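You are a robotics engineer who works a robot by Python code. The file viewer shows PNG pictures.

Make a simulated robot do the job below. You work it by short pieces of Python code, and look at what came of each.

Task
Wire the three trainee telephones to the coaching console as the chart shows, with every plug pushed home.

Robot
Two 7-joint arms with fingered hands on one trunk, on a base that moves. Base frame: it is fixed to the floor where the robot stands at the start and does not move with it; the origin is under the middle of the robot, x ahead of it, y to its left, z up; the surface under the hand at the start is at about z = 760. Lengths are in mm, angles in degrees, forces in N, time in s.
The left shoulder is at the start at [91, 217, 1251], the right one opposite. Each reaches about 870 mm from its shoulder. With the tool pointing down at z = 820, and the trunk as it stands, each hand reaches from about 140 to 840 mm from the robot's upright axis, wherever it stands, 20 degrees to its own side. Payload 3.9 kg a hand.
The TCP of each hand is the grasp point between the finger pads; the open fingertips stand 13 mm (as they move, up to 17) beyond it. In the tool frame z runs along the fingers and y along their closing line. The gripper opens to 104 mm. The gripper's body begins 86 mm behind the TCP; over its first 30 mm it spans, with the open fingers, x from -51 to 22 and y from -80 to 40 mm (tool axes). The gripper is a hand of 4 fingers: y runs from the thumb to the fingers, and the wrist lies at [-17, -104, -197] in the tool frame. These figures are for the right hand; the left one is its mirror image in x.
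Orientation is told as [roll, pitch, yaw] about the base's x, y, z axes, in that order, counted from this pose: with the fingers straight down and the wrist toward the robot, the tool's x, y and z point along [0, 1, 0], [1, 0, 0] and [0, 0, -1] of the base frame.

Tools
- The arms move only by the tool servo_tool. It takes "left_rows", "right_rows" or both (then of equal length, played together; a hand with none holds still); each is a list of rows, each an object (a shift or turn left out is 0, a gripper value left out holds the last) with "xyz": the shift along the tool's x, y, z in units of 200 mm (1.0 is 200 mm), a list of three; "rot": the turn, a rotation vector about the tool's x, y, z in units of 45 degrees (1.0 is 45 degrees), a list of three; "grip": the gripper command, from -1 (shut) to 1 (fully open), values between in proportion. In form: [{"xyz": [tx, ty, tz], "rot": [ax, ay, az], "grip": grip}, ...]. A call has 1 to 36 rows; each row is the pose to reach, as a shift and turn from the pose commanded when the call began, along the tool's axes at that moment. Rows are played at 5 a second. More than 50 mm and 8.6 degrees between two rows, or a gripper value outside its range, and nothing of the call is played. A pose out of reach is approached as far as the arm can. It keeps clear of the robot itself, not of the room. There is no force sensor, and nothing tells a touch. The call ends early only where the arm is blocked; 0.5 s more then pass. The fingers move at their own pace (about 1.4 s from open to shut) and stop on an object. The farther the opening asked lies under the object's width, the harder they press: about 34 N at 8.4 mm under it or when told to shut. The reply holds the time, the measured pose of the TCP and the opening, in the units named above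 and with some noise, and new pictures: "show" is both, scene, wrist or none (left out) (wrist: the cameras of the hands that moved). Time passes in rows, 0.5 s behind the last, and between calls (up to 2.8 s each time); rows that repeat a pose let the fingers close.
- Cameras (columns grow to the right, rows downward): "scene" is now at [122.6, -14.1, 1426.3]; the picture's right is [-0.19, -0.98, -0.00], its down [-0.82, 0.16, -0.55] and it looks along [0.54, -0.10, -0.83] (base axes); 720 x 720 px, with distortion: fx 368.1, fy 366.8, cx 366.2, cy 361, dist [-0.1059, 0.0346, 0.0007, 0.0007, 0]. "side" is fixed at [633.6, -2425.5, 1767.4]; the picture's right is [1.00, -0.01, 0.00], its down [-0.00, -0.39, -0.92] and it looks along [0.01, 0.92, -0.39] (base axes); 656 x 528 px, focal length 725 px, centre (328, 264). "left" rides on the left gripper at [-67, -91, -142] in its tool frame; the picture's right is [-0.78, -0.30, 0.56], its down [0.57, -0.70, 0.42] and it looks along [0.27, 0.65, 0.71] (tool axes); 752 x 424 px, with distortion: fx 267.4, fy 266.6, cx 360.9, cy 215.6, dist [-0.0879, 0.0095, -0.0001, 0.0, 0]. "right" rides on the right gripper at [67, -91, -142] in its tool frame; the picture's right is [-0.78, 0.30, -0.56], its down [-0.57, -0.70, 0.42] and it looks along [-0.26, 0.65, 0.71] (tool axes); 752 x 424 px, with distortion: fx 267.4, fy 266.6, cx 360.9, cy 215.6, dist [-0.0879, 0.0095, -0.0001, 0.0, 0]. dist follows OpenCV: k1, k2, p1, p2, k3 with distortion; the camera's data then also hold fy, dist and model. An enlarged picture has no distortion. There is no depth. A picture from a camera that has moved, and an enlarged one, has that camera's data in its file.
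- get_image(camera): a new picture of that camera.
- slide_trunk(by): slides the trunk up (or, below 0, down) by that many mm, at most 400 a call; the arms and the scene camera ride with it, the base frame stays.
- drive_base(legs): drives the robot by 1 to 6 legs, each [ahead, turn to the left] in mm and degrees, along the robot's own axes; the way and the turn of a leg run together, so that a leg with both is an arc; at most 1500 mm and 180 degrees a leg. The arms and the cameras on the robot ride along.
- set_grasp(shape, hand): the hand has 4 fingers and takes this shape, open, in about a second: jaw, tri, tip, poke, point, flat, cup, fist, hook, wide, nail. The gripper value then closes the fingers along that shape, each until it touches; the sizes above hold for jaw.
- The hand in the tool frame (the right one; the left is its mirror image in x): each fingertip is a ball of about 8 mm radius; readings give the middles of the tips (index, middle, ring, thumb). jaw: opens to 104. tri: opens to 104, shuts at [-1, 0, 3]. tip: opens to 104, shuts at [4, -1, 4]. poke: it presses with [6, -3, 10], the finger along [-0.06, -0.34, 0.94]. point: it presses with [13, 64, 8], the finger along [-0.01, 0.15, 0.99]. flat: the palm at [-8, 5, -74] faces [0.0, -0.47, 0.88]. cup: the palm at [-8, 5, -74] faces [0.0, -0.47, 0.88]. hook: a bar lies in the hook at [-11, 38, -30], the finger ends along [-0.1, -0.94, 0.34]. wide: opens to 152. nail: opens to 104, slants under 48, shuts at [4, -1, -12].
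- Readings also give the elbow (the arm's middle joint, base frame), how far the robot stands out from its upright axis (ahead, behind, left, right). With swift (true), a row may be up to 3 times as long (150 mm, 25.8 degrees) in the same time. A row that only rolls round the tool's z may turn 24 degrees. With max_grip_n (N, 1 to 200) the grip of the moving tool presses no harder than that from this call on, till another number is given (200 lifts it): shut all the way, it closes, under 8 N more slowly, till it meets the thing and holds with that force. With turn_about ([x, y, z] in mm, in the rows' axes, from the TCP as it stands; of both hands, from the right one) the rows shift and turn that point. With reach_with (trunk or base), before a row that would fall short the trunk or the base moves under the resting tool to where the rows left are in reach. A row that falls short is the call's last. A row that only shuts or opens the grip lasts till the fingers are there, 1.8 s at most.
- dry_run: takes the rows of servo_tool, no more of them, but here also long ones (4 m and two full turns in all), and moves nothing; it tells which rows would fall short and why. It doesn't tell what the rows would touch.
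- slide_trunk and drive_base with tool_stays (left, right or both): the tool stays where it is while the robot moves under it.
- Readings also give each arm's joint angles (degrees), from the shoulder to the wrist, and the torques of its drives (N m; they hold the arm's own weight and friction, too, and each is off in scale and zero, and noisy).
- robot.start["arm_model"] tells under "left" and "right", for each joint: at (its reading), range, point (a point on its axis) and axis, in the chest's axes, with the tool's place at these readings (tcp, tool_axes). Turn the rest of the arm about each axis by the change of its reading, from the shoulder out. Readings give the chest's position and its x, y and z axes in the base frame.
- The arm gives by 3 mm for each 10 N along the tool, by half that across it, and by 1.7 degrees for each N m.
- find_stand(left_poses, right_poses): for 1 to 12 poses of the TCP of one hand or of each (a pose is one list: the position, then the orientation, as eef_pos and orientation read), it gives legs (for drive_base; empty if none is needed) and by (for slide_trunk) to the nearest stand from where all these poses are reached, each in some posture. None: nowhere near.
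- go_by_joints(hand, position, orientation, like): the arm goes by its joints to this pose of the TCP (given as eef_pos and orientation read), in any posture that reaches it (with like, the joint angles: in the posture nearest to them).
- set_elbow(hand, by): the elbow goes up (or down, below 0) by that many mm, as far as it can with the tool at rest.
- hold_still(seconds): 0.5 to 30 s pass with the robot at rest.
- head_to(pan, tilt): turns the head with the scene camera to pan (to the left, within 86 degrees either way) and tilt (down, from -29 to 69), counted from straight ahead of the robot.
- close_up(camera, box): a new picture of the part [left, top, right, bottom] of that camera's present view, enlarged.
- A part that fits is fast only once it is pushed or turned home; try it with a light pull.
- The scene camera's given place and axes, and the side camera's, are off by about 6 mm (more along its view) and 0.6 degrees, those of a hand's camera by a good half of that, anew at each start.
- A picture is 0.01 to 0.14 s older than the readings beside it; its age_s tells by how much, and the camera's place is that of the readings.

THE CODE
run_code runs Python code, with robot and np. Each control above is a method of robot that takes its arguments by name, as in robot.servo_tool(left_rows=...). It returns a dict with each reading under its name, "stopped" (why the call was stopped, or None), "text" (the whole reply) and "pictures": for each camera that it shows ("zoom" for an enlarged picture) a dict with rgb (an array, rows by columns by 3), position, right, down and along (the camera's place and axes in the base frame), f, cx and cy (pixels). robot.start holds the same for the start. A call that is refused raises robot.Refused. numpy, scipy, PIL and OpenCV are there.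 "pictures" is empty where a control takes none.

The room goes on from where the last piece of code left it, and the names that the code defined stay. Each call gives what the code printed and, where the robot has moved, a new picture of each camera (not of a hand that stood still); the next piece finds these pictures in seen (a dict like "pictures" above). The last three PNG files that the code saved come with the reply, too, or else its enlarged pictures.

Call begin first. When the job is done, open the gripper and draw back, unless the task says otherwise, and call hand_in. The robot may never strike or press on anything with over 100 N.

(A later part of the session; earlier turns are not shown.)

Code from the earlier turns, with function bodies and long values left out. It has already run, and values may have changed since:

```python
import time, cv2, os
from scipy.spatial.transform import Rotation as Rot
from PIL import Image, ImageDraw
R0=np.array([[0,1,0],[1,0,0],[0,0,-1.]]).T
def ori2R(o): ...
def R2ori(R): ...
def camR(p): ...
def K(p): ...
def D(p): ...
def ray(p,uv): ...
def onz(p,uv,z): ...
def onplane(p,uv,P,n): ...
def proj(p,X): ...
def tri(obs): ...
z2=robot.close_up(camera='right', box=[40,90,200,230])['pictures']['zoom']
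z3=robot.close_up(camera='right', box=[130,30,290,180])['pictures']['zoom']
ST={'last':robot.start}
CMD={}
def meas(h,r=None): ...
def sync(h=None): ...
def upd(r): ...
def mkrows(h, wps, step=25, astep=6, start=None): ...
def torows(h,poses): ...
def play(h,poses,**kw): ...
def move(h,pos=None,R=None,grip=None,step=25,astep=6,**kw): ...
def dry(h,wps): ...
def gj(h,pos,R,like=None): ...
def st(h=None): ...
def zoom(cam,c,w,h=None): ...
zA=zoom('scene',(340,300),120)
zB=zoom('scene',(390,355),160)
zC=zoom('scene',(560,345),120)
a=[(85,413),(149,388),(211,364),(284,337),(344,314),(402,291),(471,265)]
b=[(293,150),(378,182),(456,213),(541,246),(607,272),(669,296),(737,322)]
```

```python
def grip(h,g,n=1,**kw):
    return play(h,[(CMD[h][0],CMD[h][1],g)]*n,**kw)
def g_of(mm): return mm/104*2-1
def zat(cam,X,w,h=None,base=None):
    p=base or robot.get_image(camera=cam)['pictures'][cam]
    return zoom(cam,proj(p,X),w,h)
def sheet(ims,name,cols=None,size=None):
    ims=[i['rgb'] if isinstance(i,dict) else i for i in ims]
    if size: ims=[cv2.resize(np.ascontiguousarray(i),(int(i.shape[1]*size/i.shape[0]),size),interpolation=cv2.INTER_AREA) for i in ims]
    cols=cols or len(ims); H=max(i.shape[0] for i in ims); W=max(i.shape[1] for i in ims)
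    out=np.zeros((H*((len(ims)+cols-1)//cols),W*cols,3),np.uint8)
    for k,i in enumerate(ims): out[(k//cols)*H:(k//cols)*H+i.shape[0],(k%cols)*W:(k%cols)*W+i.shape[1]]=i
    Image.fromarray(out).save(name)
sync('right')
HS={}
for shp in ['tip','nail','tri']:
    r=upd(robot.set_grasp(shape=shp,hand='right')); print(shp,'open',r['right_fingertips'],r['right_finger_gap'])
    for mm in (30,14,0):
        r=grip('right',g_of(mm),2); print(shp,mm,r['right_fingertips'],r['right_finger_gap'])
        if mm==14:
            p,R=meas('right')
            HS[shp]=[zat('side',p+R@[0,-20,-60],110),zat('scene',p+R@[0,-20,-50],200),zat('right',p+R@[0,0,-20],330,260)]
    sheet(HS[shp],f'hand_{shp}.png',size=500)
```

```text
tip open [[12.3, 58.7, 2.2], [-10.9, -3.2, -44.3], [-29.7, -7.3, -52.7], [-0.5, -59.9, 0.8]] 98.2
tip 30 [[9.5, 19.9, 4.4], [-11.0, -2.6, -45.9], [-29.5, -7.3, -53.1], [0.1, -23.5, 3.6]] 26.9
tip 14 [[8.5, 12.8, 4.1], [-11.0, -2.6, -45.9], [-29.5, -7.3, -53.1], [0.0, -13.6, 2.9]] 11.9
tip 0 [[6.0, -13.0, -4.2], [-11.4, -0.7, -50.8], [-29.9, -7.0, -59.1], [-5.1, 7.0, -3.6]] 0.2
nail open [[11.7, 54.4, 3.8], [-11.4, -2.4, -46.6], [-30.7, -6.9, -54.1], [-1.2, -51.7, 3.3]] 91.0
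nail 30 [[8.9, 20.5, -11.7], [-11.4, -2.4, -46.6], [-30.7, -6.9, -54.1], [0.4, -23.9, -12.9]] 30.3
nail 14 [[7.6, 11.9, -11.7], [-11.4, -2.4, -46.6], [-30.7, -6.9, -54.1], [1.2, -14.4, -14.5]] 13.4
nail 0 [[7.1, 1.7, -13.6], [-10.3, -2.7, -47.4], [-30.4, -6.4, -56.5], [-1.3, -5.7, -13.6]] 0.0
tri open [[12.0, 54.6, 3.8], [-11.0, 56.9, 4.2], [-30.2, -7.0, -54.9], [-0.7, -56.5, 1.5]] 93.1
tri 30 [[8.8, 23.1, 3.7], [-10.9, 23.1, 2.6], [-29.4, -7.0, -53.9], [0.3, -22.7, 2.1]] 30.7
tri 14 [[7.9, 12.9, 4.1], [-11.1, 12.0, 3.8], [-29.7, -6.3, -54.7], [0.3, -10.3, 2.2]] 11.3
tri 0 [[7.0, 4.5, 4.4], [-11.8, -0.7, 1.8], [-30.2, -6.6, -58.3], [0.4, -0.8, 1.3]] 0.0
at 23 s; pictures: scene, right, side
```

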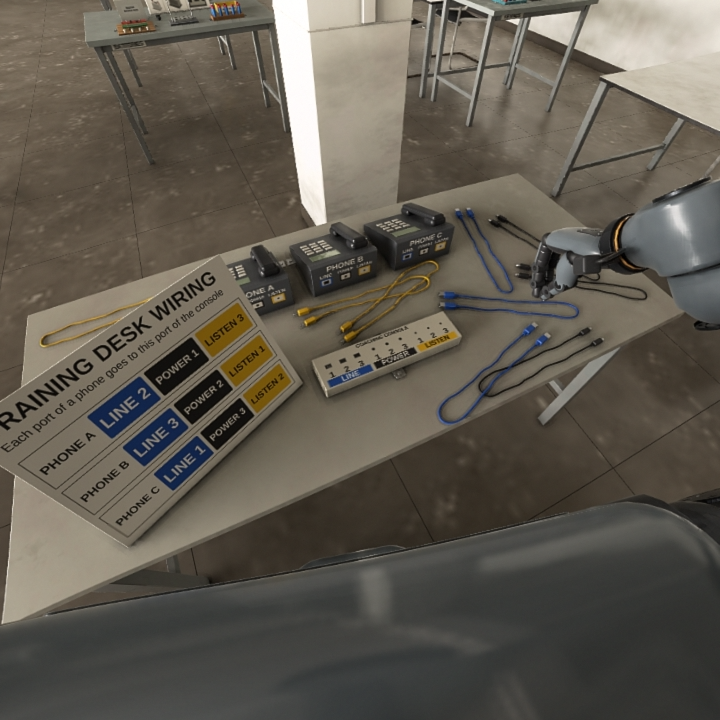

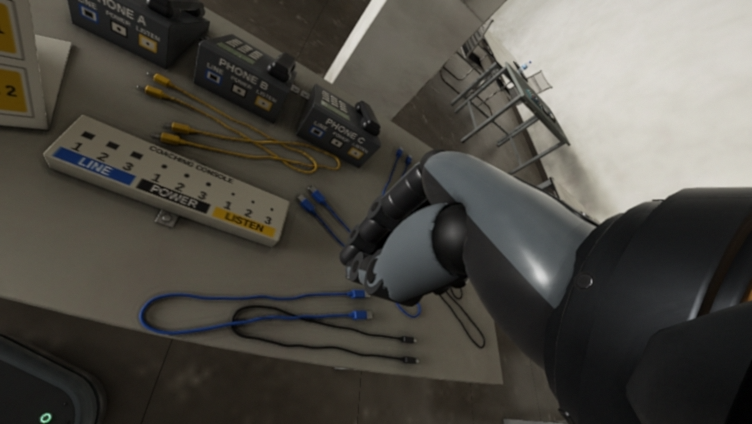

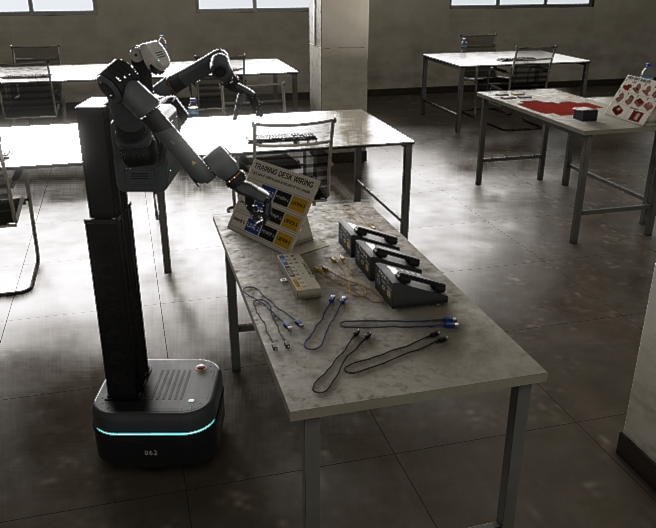

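View /workdir/runs/start0/hand_tip.png

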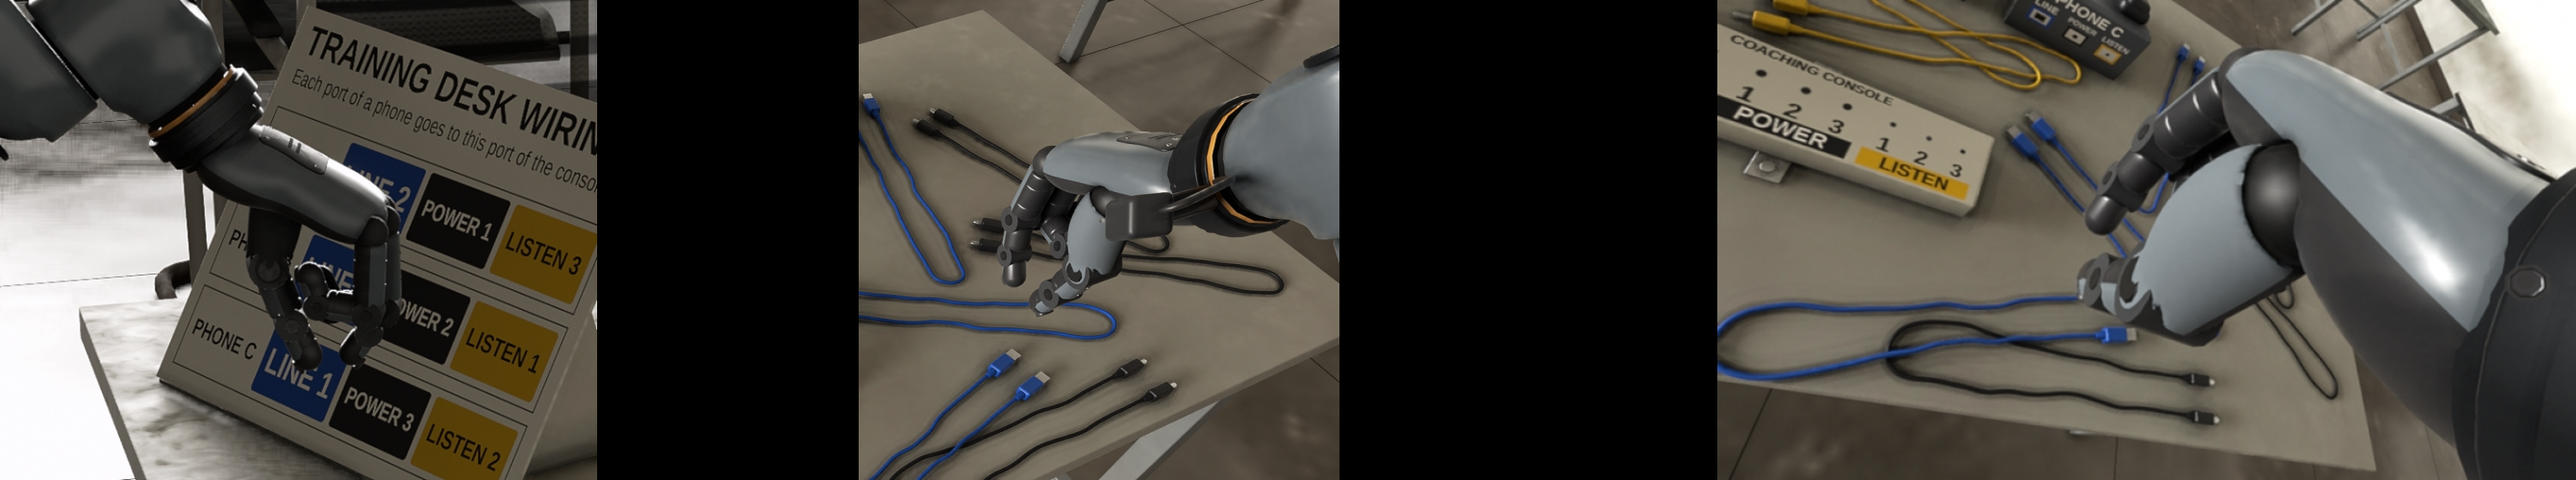

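View /workdir/runs/start0/hand_nail.png

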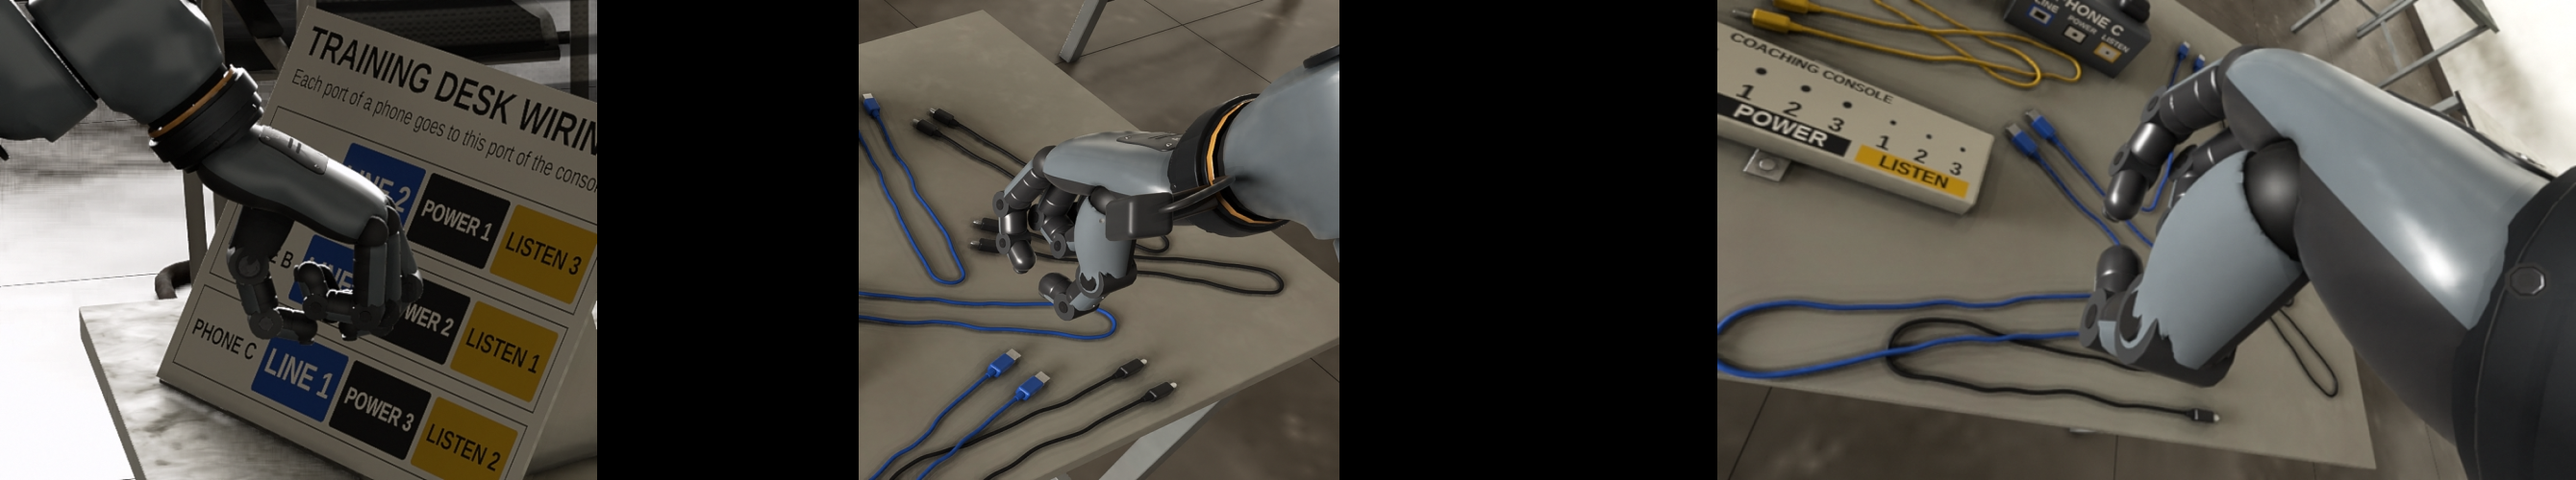

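View /workdir/runs/start0/hand_tri.png

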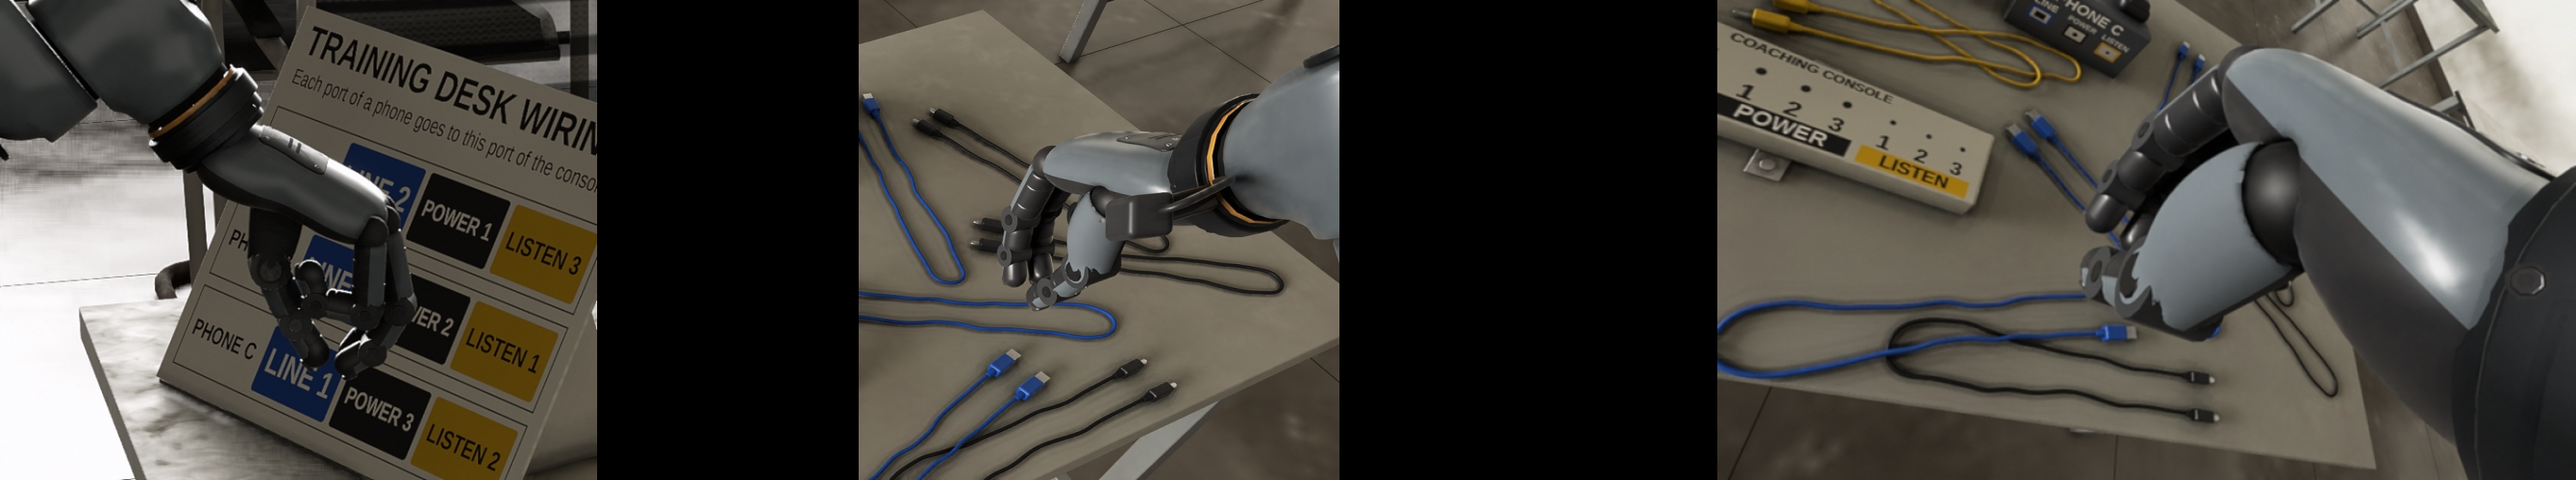

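```python
upd(robot.set_grasp(shape='tip',hand='right')); grip('right',g_of(16),2)
for i in range(5):
    r=robot.get_image(camera='right'); p=r['pictures']['right']
    print([k for k in r.keys()] if i==0 else '', p['position'],p['along']*1000)
for i in range(5):
    r=upd(robot.hold_still(seconds=0.5)); print(r['right_eef_pos'],r['right_orientation'],r['right_finger_gap'],r['right_fingertips'][0],r['right_fingertips'][3],r['chest position'],r['robot x, y, heading'],r['right_joint torques'])
for i in range(3):
    p=robot.get_image(camera='scene')['pictures']['scene']; print(p['position'],p['along']*1000)
```

```text
['stopped', 'text', 'taken', 'pictures'] [ 351.5 -281.3 1178.5] [ 647.8 -264.1 -714.6]
 [ 351.5 -281.3 1178.5] [ 647.8 -264.1 -714.6]
 [ 351.5 -281.3 1178.5] [ 647.8 -264.1 -714.6]
 [ 351.5 -281.3 1178.5] [ 647.8 -264.1 -714.6]
 [ 351.5 -281.3 1178.5] [ 647.8 -264.1 -714.6]
[443.2, -346.4, 1035.0] [0.0, 0.0, 0.1] 16.3 [8.0, 15.1, 4.1] [0.1, -16.9, 3.7] [-0.1, -1.1, 1227.8] [0.4, 2.9, -0.1] [6.47, 7.72, 4.87, -3.83, 0.08, -0.08, 0.07]
[443.2, -346.4, 1035.0] [0.0, 0.0, 0.1] 16.3 [8.0, 15.1, 4.1] [0.1, -16.9, 3.7] [-0.1, -1.1, 1227.8] [0.4, 2.9, -0.1] [6.35, 7.72, 4.74, -4.0, 0.05, -0.12, 0.03]
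[443.2, -346.4, 1035.0] [0.0, 0.0, 0.1] 16.3 [8.0, 15.1, 4.1] [0.1, -16.9, 3.7] [-0.1, -1.1, 1227.8] [0.4, 2.9, -0.1] [5.97, 7.68, 4.65, -4.01, 0.07, -0.1, 0.04]
[443.2, -346.4, 1035.0] [0.0, 0.0, 0.1] 16.3 [8.0, 15.1, 4.1] [0.1, -16.9, 3.7] [-0.1, -1.1, 1227.8] [0.4, 2.9, -0.1] [6.23, 7.94, 4.72, -3.91, 0.08, -0.11, 0.05]
[443.2, -346.4, 1035.0] [0.0, 0.0, 0.1] 16.3 [8.0, 15.1, 4.1] [0.1, -16.9, 3.7] [-0.1, -1.1, 1227.8] [0.4, 2.9, -0.1] [6.25, 7.51, 4.73, -3.74, 0.09, -0.07, 0.08]
[ 122.5  -14.  1422.9] [ 541.5 -104.9 -834.1]
[ 122.5  -14.  1422.9] [ 541.5 -104.9 -834.1]
[ 122.5  -14.  1422.9] [ 541.5 -104.9 -834.1]
at 29 s; pictures: scene, right, side
```

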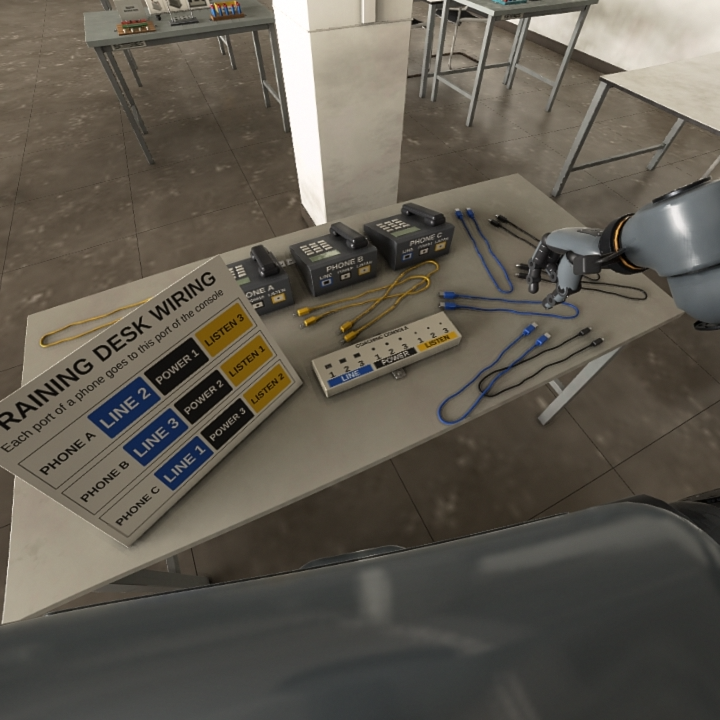

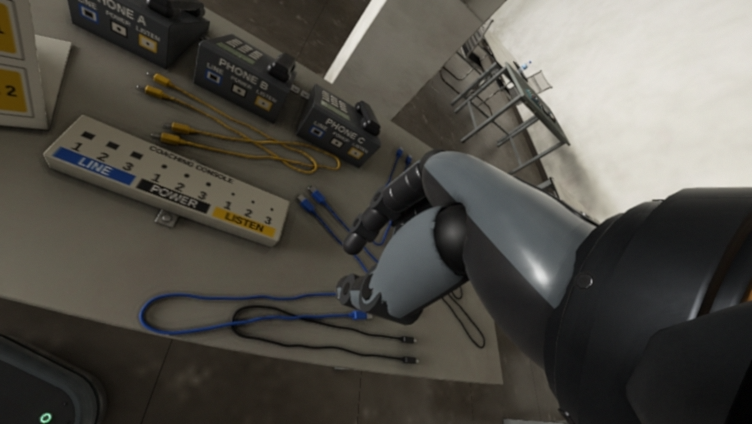

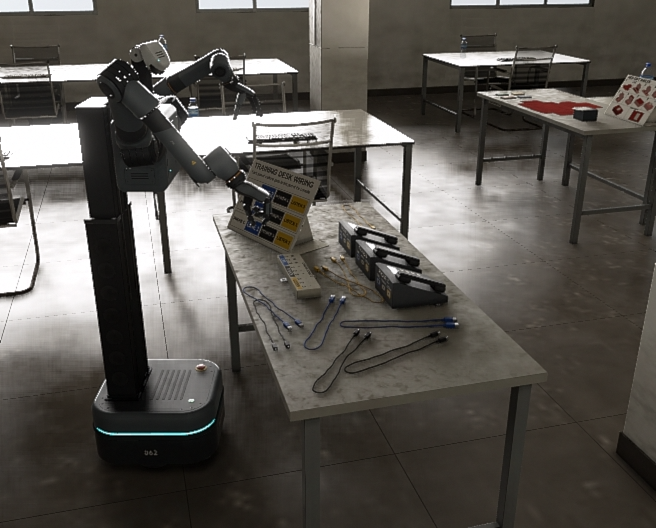

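```python
from scipy.optimize import least_squares
AM=robot.start['arm_model']
def rotm(ax,th):
    x,y,z=ax; c,s=np.cos(th),np.sin(th); C=1-c
    return np.array([[c+x*x*C,x*y*C-z*s,x*z*C+y*s],[y*x*C+z*s,c+y*y*C,y*z*C-x*s],[z*x*C-y*s,z*y*C+x*s,c+z*z*C]])
AMc={h:dict(at=np.array(m['at']),rng=np.array(m['range']),pt=np.array(m['point']),ax=np.array(m['axis'])/np.linalg.norm(m['axis'],axis=1)[:,None],tcp=np.array(m['tcp']),TA=np.array(m['tool_axes']).T) for h,m in AM.items()}
def fk(h,q):
    m=AMc[h]; R=np.eye(3); t=np.zeros(3); pts=[];axs=[]
    for i in range(7):
        pts.append(R@m['pt'][i]+t); axs.append(R@m['ax'][i])
        Ri=rotm(m['ax'][i],np.radians(q[i]-m['at'][i])); t=R@(m['pt'][i]-Ri@m['pt'][i])+t; R=R@Ri
    return R@m['tcp']+t,R@m['TA'],np.array(pts),np.array(axs)
def chest(r=None):
    r=r or ST['last']; return np.array(r['chest position']),np.array(r['chest axes']).T
def Rz(a): return rotm((0,0,1),np.radians(a))
def ik(h,P,R,q0,ch=None,iters=60,center=0.15):
    c,C=ch or chest(); Pl=C.T@(np.array(P)-c); Rl=C.T@R; m=AMc[h]; lo,hi=m['rng'][:,0]+1,m['rng'][:,1]-1
    q=np.clip(np.array(q0,float),lo,hi); mid=(lo+hi)/2; half=(hi-lo)/2
    for it in range(iters):
        p,Q,pts,axs=fk(h,q)
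        e=np.r_[(Pl-p)/300,Rot.from_matrix(Rl@Q.T).as_rotvec()]
        J=np.vstack([np.cross(axs,p-pts).T/300,axs.T])
        Jp=J.T@np.linalg.inv(J@J.T+1e-3*np.eye(6))
        s=(q-mid)/half; g=-center*s**5*(it<iters-8)
        dq=Jp@e+(np.eye(7)-Jp@J)@g
        dq*=min(1,0.35/max(np.abs(dq).max(),1e-9))
        q=np.clip(q+np.degrees(dq),lo,hi)
    p,Q,pts,axs=fk(h,q)
    err=np.linalg.norm(Pl-p)+5*np.degrees(Rot.from_matrix(Rl@Q.T).magnitude())
    marg=np.minimum(q-m['rng'][:,0],m['rng'][:,1]-q).min()
    return q,err,marg,pts@C.T+c
rng=np.random.default_rng(0)
def iks(h,P,R,ch=None,n=12):
    m=AMc[h]; out=[]
    for k in range(n):
        q0=rng.uniform(m['rng'][:,0]*.8+m['rng'][:,1]*.2,m['rng'][:,0]*.2+m['rng'][:,1]*.8)
        q,err,marg,pts=ik(h,P,R,q0,ch)
        if err<3 and all(np.abs(q-o[0]).max()>25 for o in out): out.append((q,marg,pts))
    return sorted(out,key=lambda o:-o[1])
r=ST['last']; c,C=chest()
for h in('left','right'):
    p,Q,pts,_=fk(h,r[h+'_joint angles']); print(C@p+c,r[h+'_eef_pos'],R2ori(C@Q),(pts@C.T+c)[[1,3,5,6]])
for q,m,pts in iks('right',(560,-500,780),R0): print(q,m,pts[3],pts[5])
```

```text
[ 339.23  450.47 1199.94] [338.9, 450.7, 1199.2] [ 0.02  0.02 42.05] [[  87.62  213.08 1257.04]
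 [ -51.92  468.09 1254.62]
 [ 250.47  393.01 1396.54]
 [ 275.07  415.17 1352.55]]
[ 442.33 -347.59 1035.29] [443.2, -346.4, 1035.0] [0.03 0.03 0.06] [[  71.86 -224.   1228.  ]
 [  76.74 -395.43 1462.76]
 [ 338.02 -364.51 1231.82]
 [ 371.11 -364.45 1187.91]]
[ 13.06  17.83  25.16  79.5   26.12 -64.85 -25.74] 40.82950862965038 [ 165.98 -320.37  969.91] [ 455.61 -516.68  976.51]
[ 37.55  79.66 -82.13  67.8  -40.48  10.74 138.46] 33.541011478359025 [ 182.9  -491.45 1185.04] [ 455.58 -516.71  976.49]
[   7.86   32.75   23.01   65.31 -132.67   55.84  143.69] 28.314778361958957 [ 137.42 -388.27  997.17] [ 455.58 -516.71  976.49]
[ 55.62  -0.85  91.68  71.74 -18.04 -68.48 -70.18] 22.153099497653177 [ 320.81 -210.4  1064.46] [ 455.62 -516.7   976.52]
[  83.72   70.04 -139.8    82.09  138.75    6.68  -11.18] 7.196345125861683 [ 276.49 -440.54 1268.7 ] [ 455.61 -516.68  976.51]
[  84.19   66.52 -143.53   66.55 -139.42  -10.72  -88.63] 3.471726638425565 [ 288.58 -430.18 1264.75] [ 455.62 -516.71  976.52]
at 29 s; pictures: none, as the robot has not moved
```

```python
TH=14.8
def TF(th):
    n=np.array([np.cos(np.radians(th)),np.sin(np.radians(th)),0]); l=np.array([-n[1],n[0],0]); return n,l
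N_,L_=TF(TH); UP=np.array([0,0,1.])
PORT={}
P2=np.array([566.0,-145.9,788.2])
for nm,s in zip(['LINE1','LINE2','LINE3','POWER1','POWER2','POWER3','LISTEN1','LISTEN2','LISTEN3'],[134,102,70,32,0,-32,-70,-102,-134]): PORT[nm]=P2+L_*s
PB=np.array([776.3,-90.3,797.1])
sc=seen['scene']
print(onplane(sc,(259,305),PB,N_), onplane(sc,(424,252),PB,N_),onplane(sc,(345,278),PB,N_))
def rectify(p,C,ex,ey,w,h,res=0.1,interp=cv2.INTER_LINEAR):
    nx,ny=int(w/res),int(h/res)
    gx,gy=np.meshgrid((np.arange(nx)-(nx-1)/2)*res,(np.arange(ny)-(ny-1)/2)*res)
    X=C+gx[...,None]*ex+gy[...,None]*ey
    c=(X.reshape(-1,3)-p['position'])@camR(p); x=c[:,0]/c[:,2]; y=c[:,1]/c[:,2]
    k1,k2,p1,p2,k3=D(p); r2=x*x+y*y; f=1+k1*r2+k2*r2*r2+k3*r2**3
    xd=x*f+2*p1*x*y+p2*(r2+2*x*x); yd=y*f+p1*(r2+2*y*y)+2*p2*x*y
    u=(p['f']*xd+p['cx']).reshape(ny,nx).astype(np.float32); v=(p.get('fy',p['f'])*yd+p['cy']).reshape(ny,nx).astype(np.float32)
    u[(c[:,2]<=0).reshape(ny,nx)]=-10
    return cv2.remap(np.ascontiguousarray(p['rgb']),u,v,interp)
zs=[zoom('scene',c,120) for c in [(262,300),(345,280),(424,252)]]
ims=[rectify(z,PB+L_*s,-L_,-UP,200,100,0.25) for z,s in zip(zs,(205,0,-205))]
sheet(ims,'ph.png',cols=1)
```

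```text
[721.19 118.29 803.82] [ 832.54 -303.17  796.74] [775.78 -88.34 796.59]
at 29 s; pictures: ph.png
```

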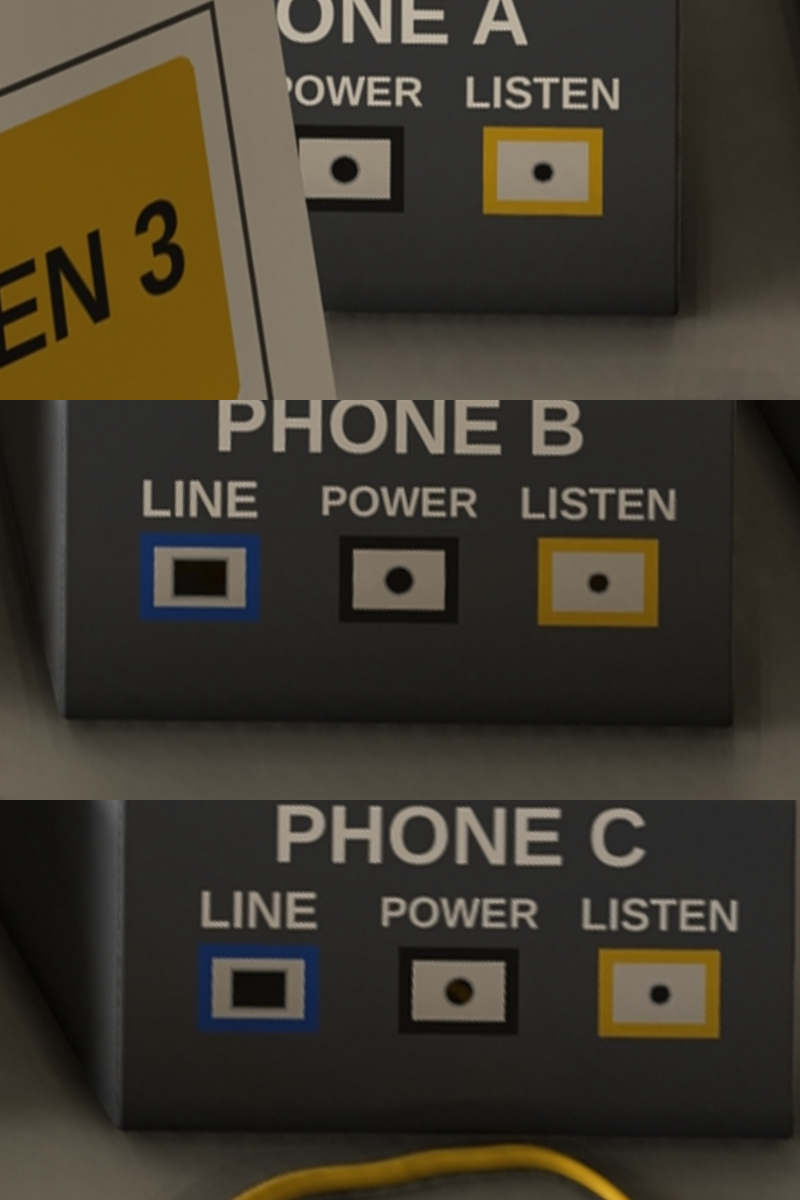

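```python
for ph,s0 in zip('ABC',(219,0,-220)):
    for k,s in zip(('LINE','POWER','LISTEN'),(50,0,-50)): PORT[ph+k]=PB+L_*(s0+s)+UP*(2 if ph!='C' else 0)
def isphone(nm): return nm[-1] not in '123'
def paxes(nm): return (-L_,-UP,-N_) if isphone(nm) else (-L_,-N_,UP)
def kind(nm): return 'LINE' if 'LINE' in nm else 'POWER' if 'POWER' in nm else 'LISTEN'
AREA={'LINE':125,'POWER':33,'LISTEN':17}
def findport(p,nm,search=14,dbg=None,C=None):
    ex,ey,nrm=paxes(nm); C=PORT[nm] if C is None else C; res=0.1; W=2*search+20
    im=rectify(p,C,ex,ey,W,W,res); g=cv2.GaussianBlur(im.astype(np.float32).mean(2),(0,0),1.0)
    best=None
    for fr in (0.55,):
        hi=np.percentile(g,93 if isphone(nm) else 60); lo=np.percentile(g[g>0] if (g>0).any() else g,0.5); thr=lo+(hi-lo)*fr
        n,lab,stt,cen=cv2.connectedComponentsWithStats((g<thr).astype(np.uint8))
        for i in range(1,n):
            x,y,w,h,a=stt[i]; A=a*res*res
            if x==0 or y==0 or x+w>=g.shape[1] or y+h>=g.shape[0]: continue
            m=(lab==i).astype(np.uint8); cnt=max(cv2.findContours(m,cv2.RETR_EXTERNAL,cv2.CHAIN_APPROX_NONE)[0],key=len); hull=cv2.convexHull(cnt); M=cv2.moments(hull)
            if M['m00']==0: continue
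            Ah=M['m00']*res*res
            if not(0.7*AREA[kind(nm)]<Ah<1.45*AREA[kind(nm)]) or A/Ah<0.85: continue
            asp=w/h/(1.4 if kind(nm)=='LINE' else 1)
            if not 0.8<asp<1.25: continue
            off=(np.array([M['m10'],M['m01']])/M['m00']-(g.shape[0]-1)/2)*res
            if best is None or np.linalg.norm(off)<np.linalg.norm(best[0]): best=(off,Ah,w*res,h*res)
    if dbg is not None:
        im=im.copy()
        if best: cv2.drawMarker(im,tuple(int(v) for v in best[0]/res+(g.shape[0]-1)/2),(255,0,0),cv2.MARKER_CROSS,30,1)
        cv2.putText(im,nm,(5,25),0,0.8,(0,255,0),2); dbg.append(im)
    if best is None or np.abs(best[0]).max()>search: return None
    X=C+best[0][0]*ex+best[0][1]*ey
    return proj(p,X),X,best
SIZE={'scene':(720,720),'left':(752,424),'right':(752,424),'side':(656,528)}
OBS=[]
def nopix(p): return {k:v for k,v in p.items() if k!='rgb'}
CORR={}
def fix(p,cam):
    if cam not in CORR or p.get('fixed'): return p
    x=CORR[cam]; R=camR(p); q=dict(p); q['position']=p['position']+R@x[:3]; R2=R@Rot.from_rotvec(x[3:6],degrees=True).as_matrix()
    q['right'],q['down'],q['along']=R2.T; q['fixed']=True; q['raw']=nopix(p); return q
def survey(cam,names=None,search=12,dbg=None,keep=True):
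    base=fix(robot.get_image(camera=cam)['pictures'][cam],cam); W,H=SIZE[cam]; todo=[]
    for nm in (names or PORT):
        d=PORT[nm]-base['position']; dn=d/np.linalg.norm(d)
        if dn@base['along']<0.55 or -dn@paxes(nm)[2]<0.3: continue
        u=proj(base,PORT[nm])
        if 25<u[0]<W-25 and 25<u[1]<H-25: todo.append((nm,u))
    out={}; view=len(set(o['view'] for o in OBS))
    while todo:
        u0=todo[0][1]; grp=[t for t in todo if np.abs(t[1]-u0).max()<60]; us=np.array([t[1] for t in grp])
        dist=min(np.linalg.norm(PORT[t[0]]-base['position']) for t in grp); mg=base['f']*28/dist
        c=(us.min(0)+us.max(0))/2; ext=us.max(0)-us.min(0)+2*mg; w=max(W/6,ext[0],ext[1]*W/H)
        z=fix(zoom(cam,c,w),cam)
        for nm,u in grp:
            f=findport(z,nm,search,dbg)
            if f is not None:
                out[nm]=f
                if keep: OBS.append(dict(cam=cam,p=z.get('raw',nopix(z)),uv=f[0],nm=nm,view=view))
        todo=[t for t in todo if all(t[0]!=g[0] for g in grp)]
    return out
dbg=[]; t0=time.time()
for cam in ('scene','right'):
    o=survey(cam,dbg=dbg)
    for k,v in o.items(): print(cam,k,v[2])
print(time.time()-t0)
sheet(dbg,'dbg.png',cols=9,size=150)
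```

```text
scene LINE1 (array([ 0.02, -5.17]), 118.44000000000001, np.float64(13.100000000000001), np.float64(9.4))
scene LINE2 (array([ 0.32, -4.86]), 119.71000000000002, np.float64(13.200000000000001), np.float64(9.3))
scene LINE3 (array([ 0.31, -4.45]), 123.20500000000003, np.float64(13.4), np.float64(9.5))
scene POWER1 (array([ 0.49, -4.12]), 36.165000000000006, np.float64(7.0), np.float64(6.9))
scene POWER2 (array([ 0.54, -3.69]), 36.725, np.float64(7.1000000000000005), np.float64(7.0))
scene POWER3 (array([ 0.68, -3.19]), 36.835, np.float64(7.0), np.float64(6.9))
scene LISTEN1 (array([ 0.79, -2.76]), 18.195000000000004, np.float64(4.9), np.float64(4.800000000000001))
scene LISTEN2 (array([ 0.91, -2.4 ]), 18.14, np.float64(4.9), np.float64(4.9))
scene LISTEN3 (array([ 0.91, -2.01]), 18.105, np.float64(4.9), np.float64(4.9))
scene APOWER (array([ 0.17, -5.56]), 36.14000000000001, np.float64(6.9), np.float64(6.9))
scene ALISTEN (array([-0.24, -4.9 ]), 18.76, np.float64(5.0), np.float64(4.9))
scene BLINE (array([ 0.12, -3.32]), 124.25500000000002, np.float64(13.4), np.float64(9.600000000000001))
scene BPOWER (array([-0.08, -2.67]), 36.995000000000005, np.float64(7.2), np.float64(6.9))
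scene BLISTEN (array([-0.17, -2.01]), 19.285000000000004, np.float64(5.1000000000000005), np.float64(4.9))
scene CLINE (array([-0.27, -2.62]), 125.86500000000001, np.float64(13.600000000000001), np.float64(9.600000000000001))
scene CPOWER (array([-0.18, -2.01]), 36.61000000000001, np.float64(7.1000000000000005), np.float64(6.800000000000001))
scene CLISTEN (array([ 0.  , -1.35]), 19.630000000000003, np.float64(5.1000000000000005), np.float64(5.0))
right LINE1 (array([0.74, 4.74]), 118.94000000000001, np.float64(13.100000000000001), np.float64(9.3))
right LINE2 (array([0.66, 4.37]), 118.72000000000001, np.float64(13.100000000000001), np.float64(9.3))
right LINE3 (array([0.61, 4.19]), 118.005, np.float64(13.200000000000001), np.float64(9.200000000000001))
right POWER1 (array([0.57, 3.78]), 34.75, np.float64(6.9), np.float64(6.800000000000001))
right POWER2 (array([0.62, 3.55]), 34.645, np.float64(6.800000000000001), np.float64(6.800000000000001))
right POWER3 (array([0.66, 3.26]), 34.965, np.float64(6.9), np.float64(6.7))
right LISTEN1 (array([0.67, 2.92]), 16.990000000000002, np.float64(4.800000000000001), np.float64(4.6000000000000005))
right LISTEN2 (array([0.71, 2.6 ]), 15.715000000000002, np.float64(4.6000000000000005), np.float64(4.5))
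right LISTEN3 (array([0.88, 2.37]), 17.215, np.float64(4.800000000000001), np.float64(4.6000000000000005))
right APOWER (array([-3.4 ,  9.33]), 37.335, np.float64(7.0), np.float64(7.0))
right ALISTEN (array([-2.94,  8.86]), 19.400000000000002, np.float64(5.1000000000000005), np.float64(5.0))
right BLINE (array([-1.01,  7.38]), 128.16000000000003, np.float64(13.600000000000001), np.float64(9.700000000000001))
right BPOWER (array([-0.84,  6.87]), 37.5, np.float64(7.1000000000000005), np.float64(7.0))
right BLISTEN (array([-0.64,  6.36]), 19.880000000000003, np.float64(5.2), np.float64(5.0))
right CLINE (array([-0.35,  3.16]), 127.34000000000002, np.float64(13.5), np.float64(9.700000000000001))
right CPOWER (array([-0.33,  2.69]), 37.52, np.float64(7.1000000000000005), np.float64(7.0))
right CLISTEN (array([-0.34,  2.21]), 19.930000000000003, np.float64(5.2), np.float64(4.9))
17.918185234069824
at 29 s; pictures: dbg.png
```

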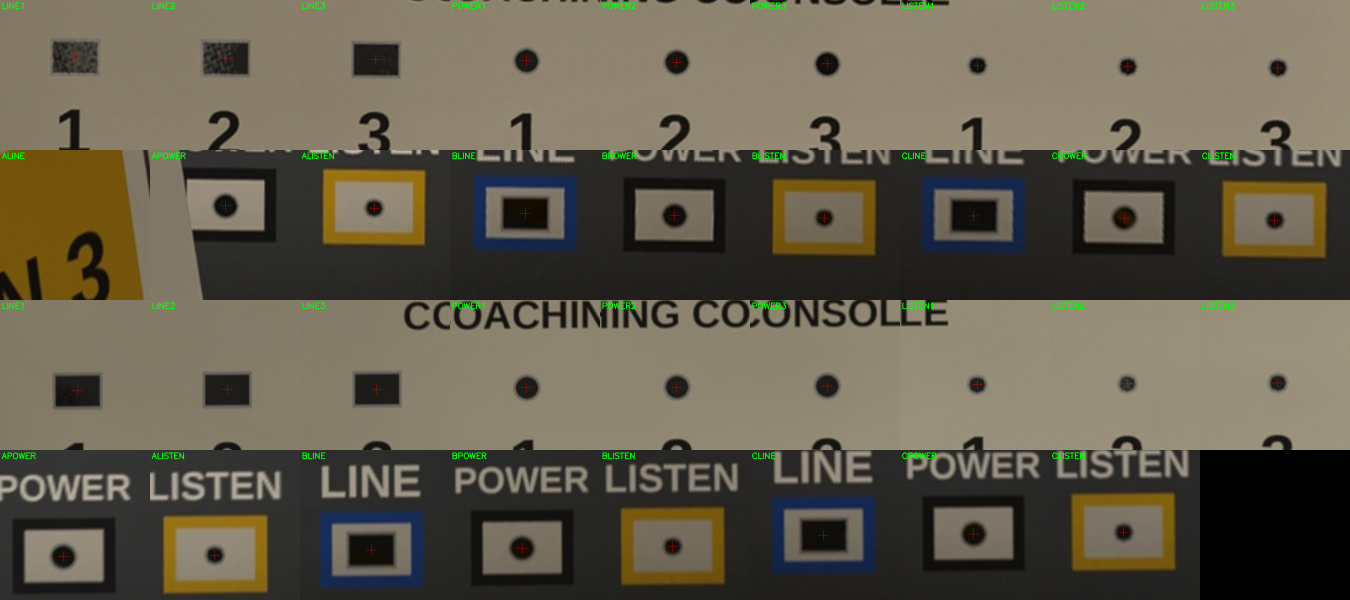

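```python
def safe_move(h,pos,R,step=35,astep=7,**kw):
    poses=mkrows(h,[(pos,R,None)],step,astep)
    d=robot.dry_run(**{h+'_rows':torows(h,poses[-36:])})['text']
    if not d.startswith('every row is in reach'): print('DRY:',d[:500]); return None
    return play(h,poses,**kw)
HV=[]
def handview(h='right'):
    r=ST['last']; p,R=meas(h); z=zat('scene',p+R@[0,-20,-60],260); z2=zat('side',p+R@[0,-20,-60],110)
    HV.append((p,R,z,z2,r[h+'_fingertips']))
for pos,o in [((560,-400,1000),(0,0,0)),((600,-330,930),(0,0,25)),((620,-250,950),(0,-25,-20)),((560,-250,950),(-25,-10,10))]:
    r=safe_move('right',pos,ori2R(o)); 
    if r is None: continue
    upd(robot.hold_still(seconds=0.5)); st('right'); o=survey('right',search=14); print(len(o),list(o)); handview()
sheet([v[2] for v in HV],'hv.png',cols=2,size=600)
```

```text
right [557.7, -399.6, 999.8] [0.0, 0.0, 0.1] gap 16.3 q [-35.5, 144.6, -4.9, 110.0, 36.1, 0.7, 102.9] elb [182.2, -407.9, 1419.9]
t 31.0 base [0.4, 2.9, -0.1] chest [-0.1, -1.1, 1227.8] head [-11.0, 56.5]
12 ['POWER1', 'POWER2', 'POWER3', 'LISTEN1', 'LISTEN2', 'LISTEN3', 'BLINE', 'BPOWER', 'BLISTEN', 'CLINE', 'CPOWER', 'CLISTEN']
DRY: right hand would fall short: row 4 (row 4: joint 1, 2 at its end (1 is at the shoulder); short by 7.0 mm and 1.0 degrees; another posture of the arm reaches the last pose; with reach_with the robot looks for a place from which the rows are in reach)
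right fingertips at the last pose, as now bent (base frame): [[610.0, -317.0, 927.0], [601.0, -341.0, 977.0], [606.0, -360.0, 985.0], [584.0, -337.0, 928.0]]
DRY: right hand would fall short: row 4, 5 (row 4: joint 1, 2 at its end (1 is at the shoulder); short by 9.0 mm and 2.0 degrees; another posture of the arm reaches the last pose; with reach_with the robot looks for a place from which the rows are in reach)
right fingertips at the last pose, as now bent (base frame): [[637.0, -248.0, 953.0], [595.0, -253.0, 991.0], [582.0, -268.0, 997.0], [606.0, -245.0, 941.0]]
DRY: right hand would fall short: row 5 (row 5: joint 1, 2 at its end (1 is at the shoulder); short by 12.0 mm and 2.0 degrees; another posture of the arm reaches the last pose; with reach_with the robot looks for a place from which the rows are in reach)
right fingertips at the last pose, as now bent (base frame): [[574.0, -242.0, 946.0], [547.0, -243.0, 996.0], [543.0, -257.0, 1010.0], [544.0, -254.0, 945.0]]
at 31 s; pictures: scene, right, side, hv.png
```

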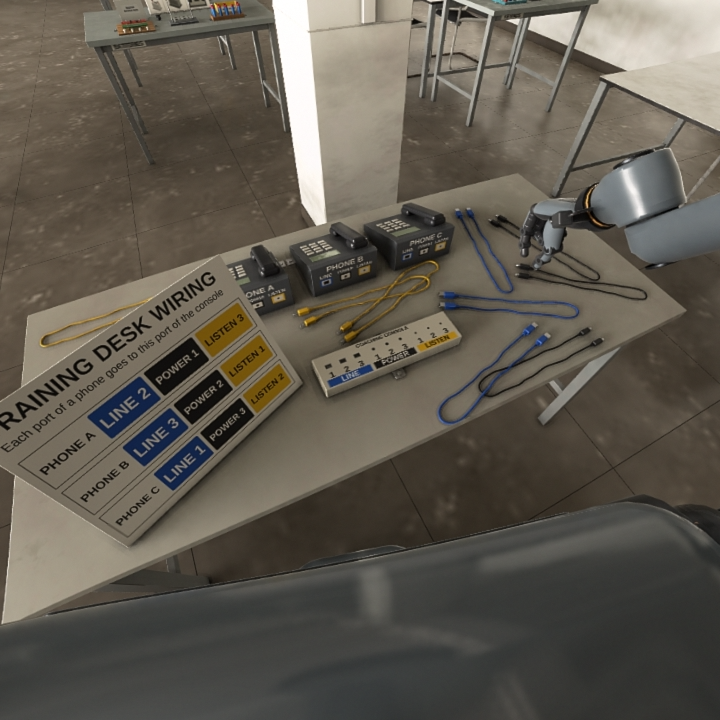

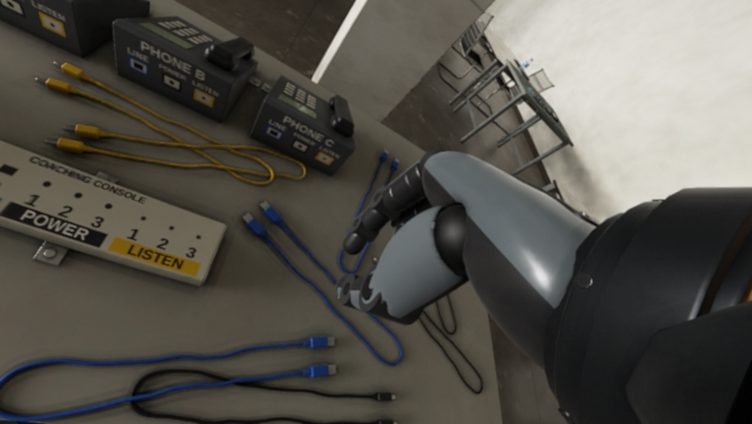

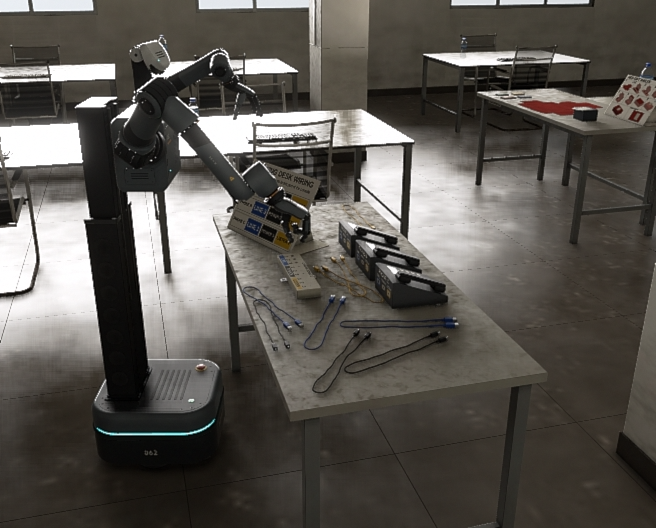

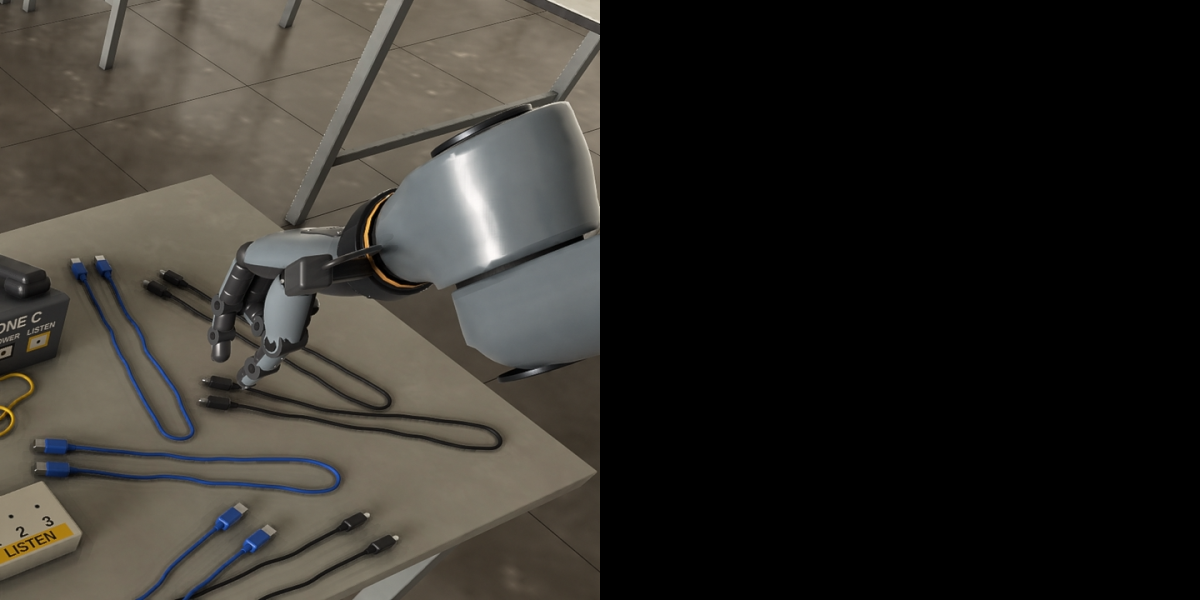

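```python
for q,m,pts in iks('right',(560,-400,1000),R0,n=20): print(q,round(m),pts[3],pts[5])
print()
for q,m,pts in iks('left',(450,400,1150),R0,n=20): print(q,round(m),pts[3],pts[5])
```

```text
[  6.73  58.84   0.46 114.99  49.2  -74.94  23.72] 29 [ 127.03 -470.08 1083.29] [ 455.6  -416.68 1196.5 ]
[ 63.24 103.8  -81.88 119.39  65.24 -35.91  48.4 ] 25 [ 131.52 -499.91 1307.07] [ 455.59 -416.68 1196.5 ]
[-41.56 129.31  15.09 113.3   72.87 -19.37  57.03] 18 [ 154.5  -455.69 1375.87] [ 455.59 -416.68 1196.49]
[108.26  -9.18 133.37 117.02 131.32  70.45  80.61] 14 [ 350.74  -92.61 1283.51] [ 455.58 -416.69 1196.49]
[ 44.1  -10.28  47.07 106.32 -13.71 -99.8  -37.57] 13 [ 284.22 -165.65 1030.39] [ 455.61 -416.69 1196.51]
[103.11 -10.58 116.51  99.59 -56.22 -72.94 -76.36] 12 [ 353.98  -96.1  1265.07] [ 455.62 -416.7  1196.52]
[  70.37  101.94  -86.24   98.29  -85.8    34.9  -165.29] 7 [ 142.53 -497.54 1309.02] [ 455.6  -416.72 1196.5 ]
[  14.58   32.36   27.11  100.6  -143.99   90.67  167.43] 5 [ 170.01 -385.42 1006.35] [ 455.59 -416.72 1196.5 ]

[119.4   -9.82 105.97 116.47 -74.23 -89.6  -81.99] 13 [ 327.36   74.78 1345.93] [ 345.57  416.81 1346.58]
[-20.13  78.8   41.68 132.75  78.77 -80.98  30.55] 11 [  42.18  509.29 1192.11] [ 345.52  416.78 1346.55]
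[129.37  -8.17 119.78 137.16 105.82  82.18  76.52] 7 [ 305.49   68.47 1384.36] [ 345.51  416.8  1346.54]
[ 70.52 133.23 -65.75 137.58  99.   -47.96  29.57] 6 [  -3.58  464.14 1364.97] [ 345.52  416.78 1346.55]
at 31 s; pictures: none, as the robot has not moved
```

```python
gj('right',(540,-420,1030),R0,like=[20,70,-20,115,50,-65,30]); st('right')
for pos,o in [((600,-330,950),(0,0,25)),((620,-250,970),(0,-25,-20)),((560,-250,960),(-25,-10,10))]:
    r=safe_move('right',pos,ori2R(o)); 
    if r is None: continue
    upd(robot.hold_still(seconds=0.5)); st('right'); o=survey('right',search=14); print(len(o),list(o)); handview()
sheet([v[2] for v in HV[1:]],'hv.png',cols=3,size=500)
```

```text
right [540.7, -420.8, 1029.3] [0.0, 0.0, 0.1] gap 16.3 q [-2.3, 80.7, 2.3, 117.8, 64.1, -61.6, 30.4] elb [93.1, -511.8, 1186.2]
t 33.6 base [0.4, 2.9, -0.1] chest [0.4, 0.2, 1231.6] head [-11.0, 56.5]
right [601.1, -330.6, 952.3] [-0.1, 0.1, 25.2] gap 16.3 q [21.0, 67.0, -23.0, 105.5, 66.8, -57.1, 5.0] elb [172.9, -476.5, 1128.5]
t 35.5 base [0.4, 2.9, -0.1] chest [-0.5, -0.3, 1232.4] head [-11.0, 56.5]
14 ['LINE1', 'LINE2', 'LINE3', 'POWER1', 'POWER2', 'POWER3', 'LISTEN1', 'LISTEN2', 'LISTEN3', 'ALISTEN', 'BLINE', 'BPOWER', 'BLISTEN', 'CLINE']
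right [620.4, -251.3, 968.4] [-0.3, -24.9, -19.9] gap 16.3 q [15.1, 40.2, -31.8, 112.5, -13.5, -72.0, 67.7] elb [169.6, -391.6, 1020.4]
t 38.2 base [0.4, 2.9, -0.1] chest [-0.3, -0.2, 1232.4] head [-11.0, 56.5]
6 ['BLINE', 'BPOWER', 'BLISTEN', 'CLINE', 'CPOWER', 'CLISTEN']
right [560.2, -251.4, 959.4] [-25.0, -10.0, 10.1] gap 16.3 q [16.0, 54.0, -37.2, 124.5, 2.6, -76.8, 40.7] elb [166.9, -439.6, 1063.0]
t 41.0 base [0.4, 2.9, -0.1] chest [0.5, 1.7, 1231.0] head [-11.0, 56.5]
13 ['LINE3', 'POWER1', 'POWER2', 'POWER3', 'LISTEN1', 'LISTEN2', 'LISTEN3', 'BLINE', 'BPOWER', 'BLISTEN', 'CLINE', 'CPOWER', 'CLISTEN']
at 41 s; pictures: scene, right, side, hv.png
```

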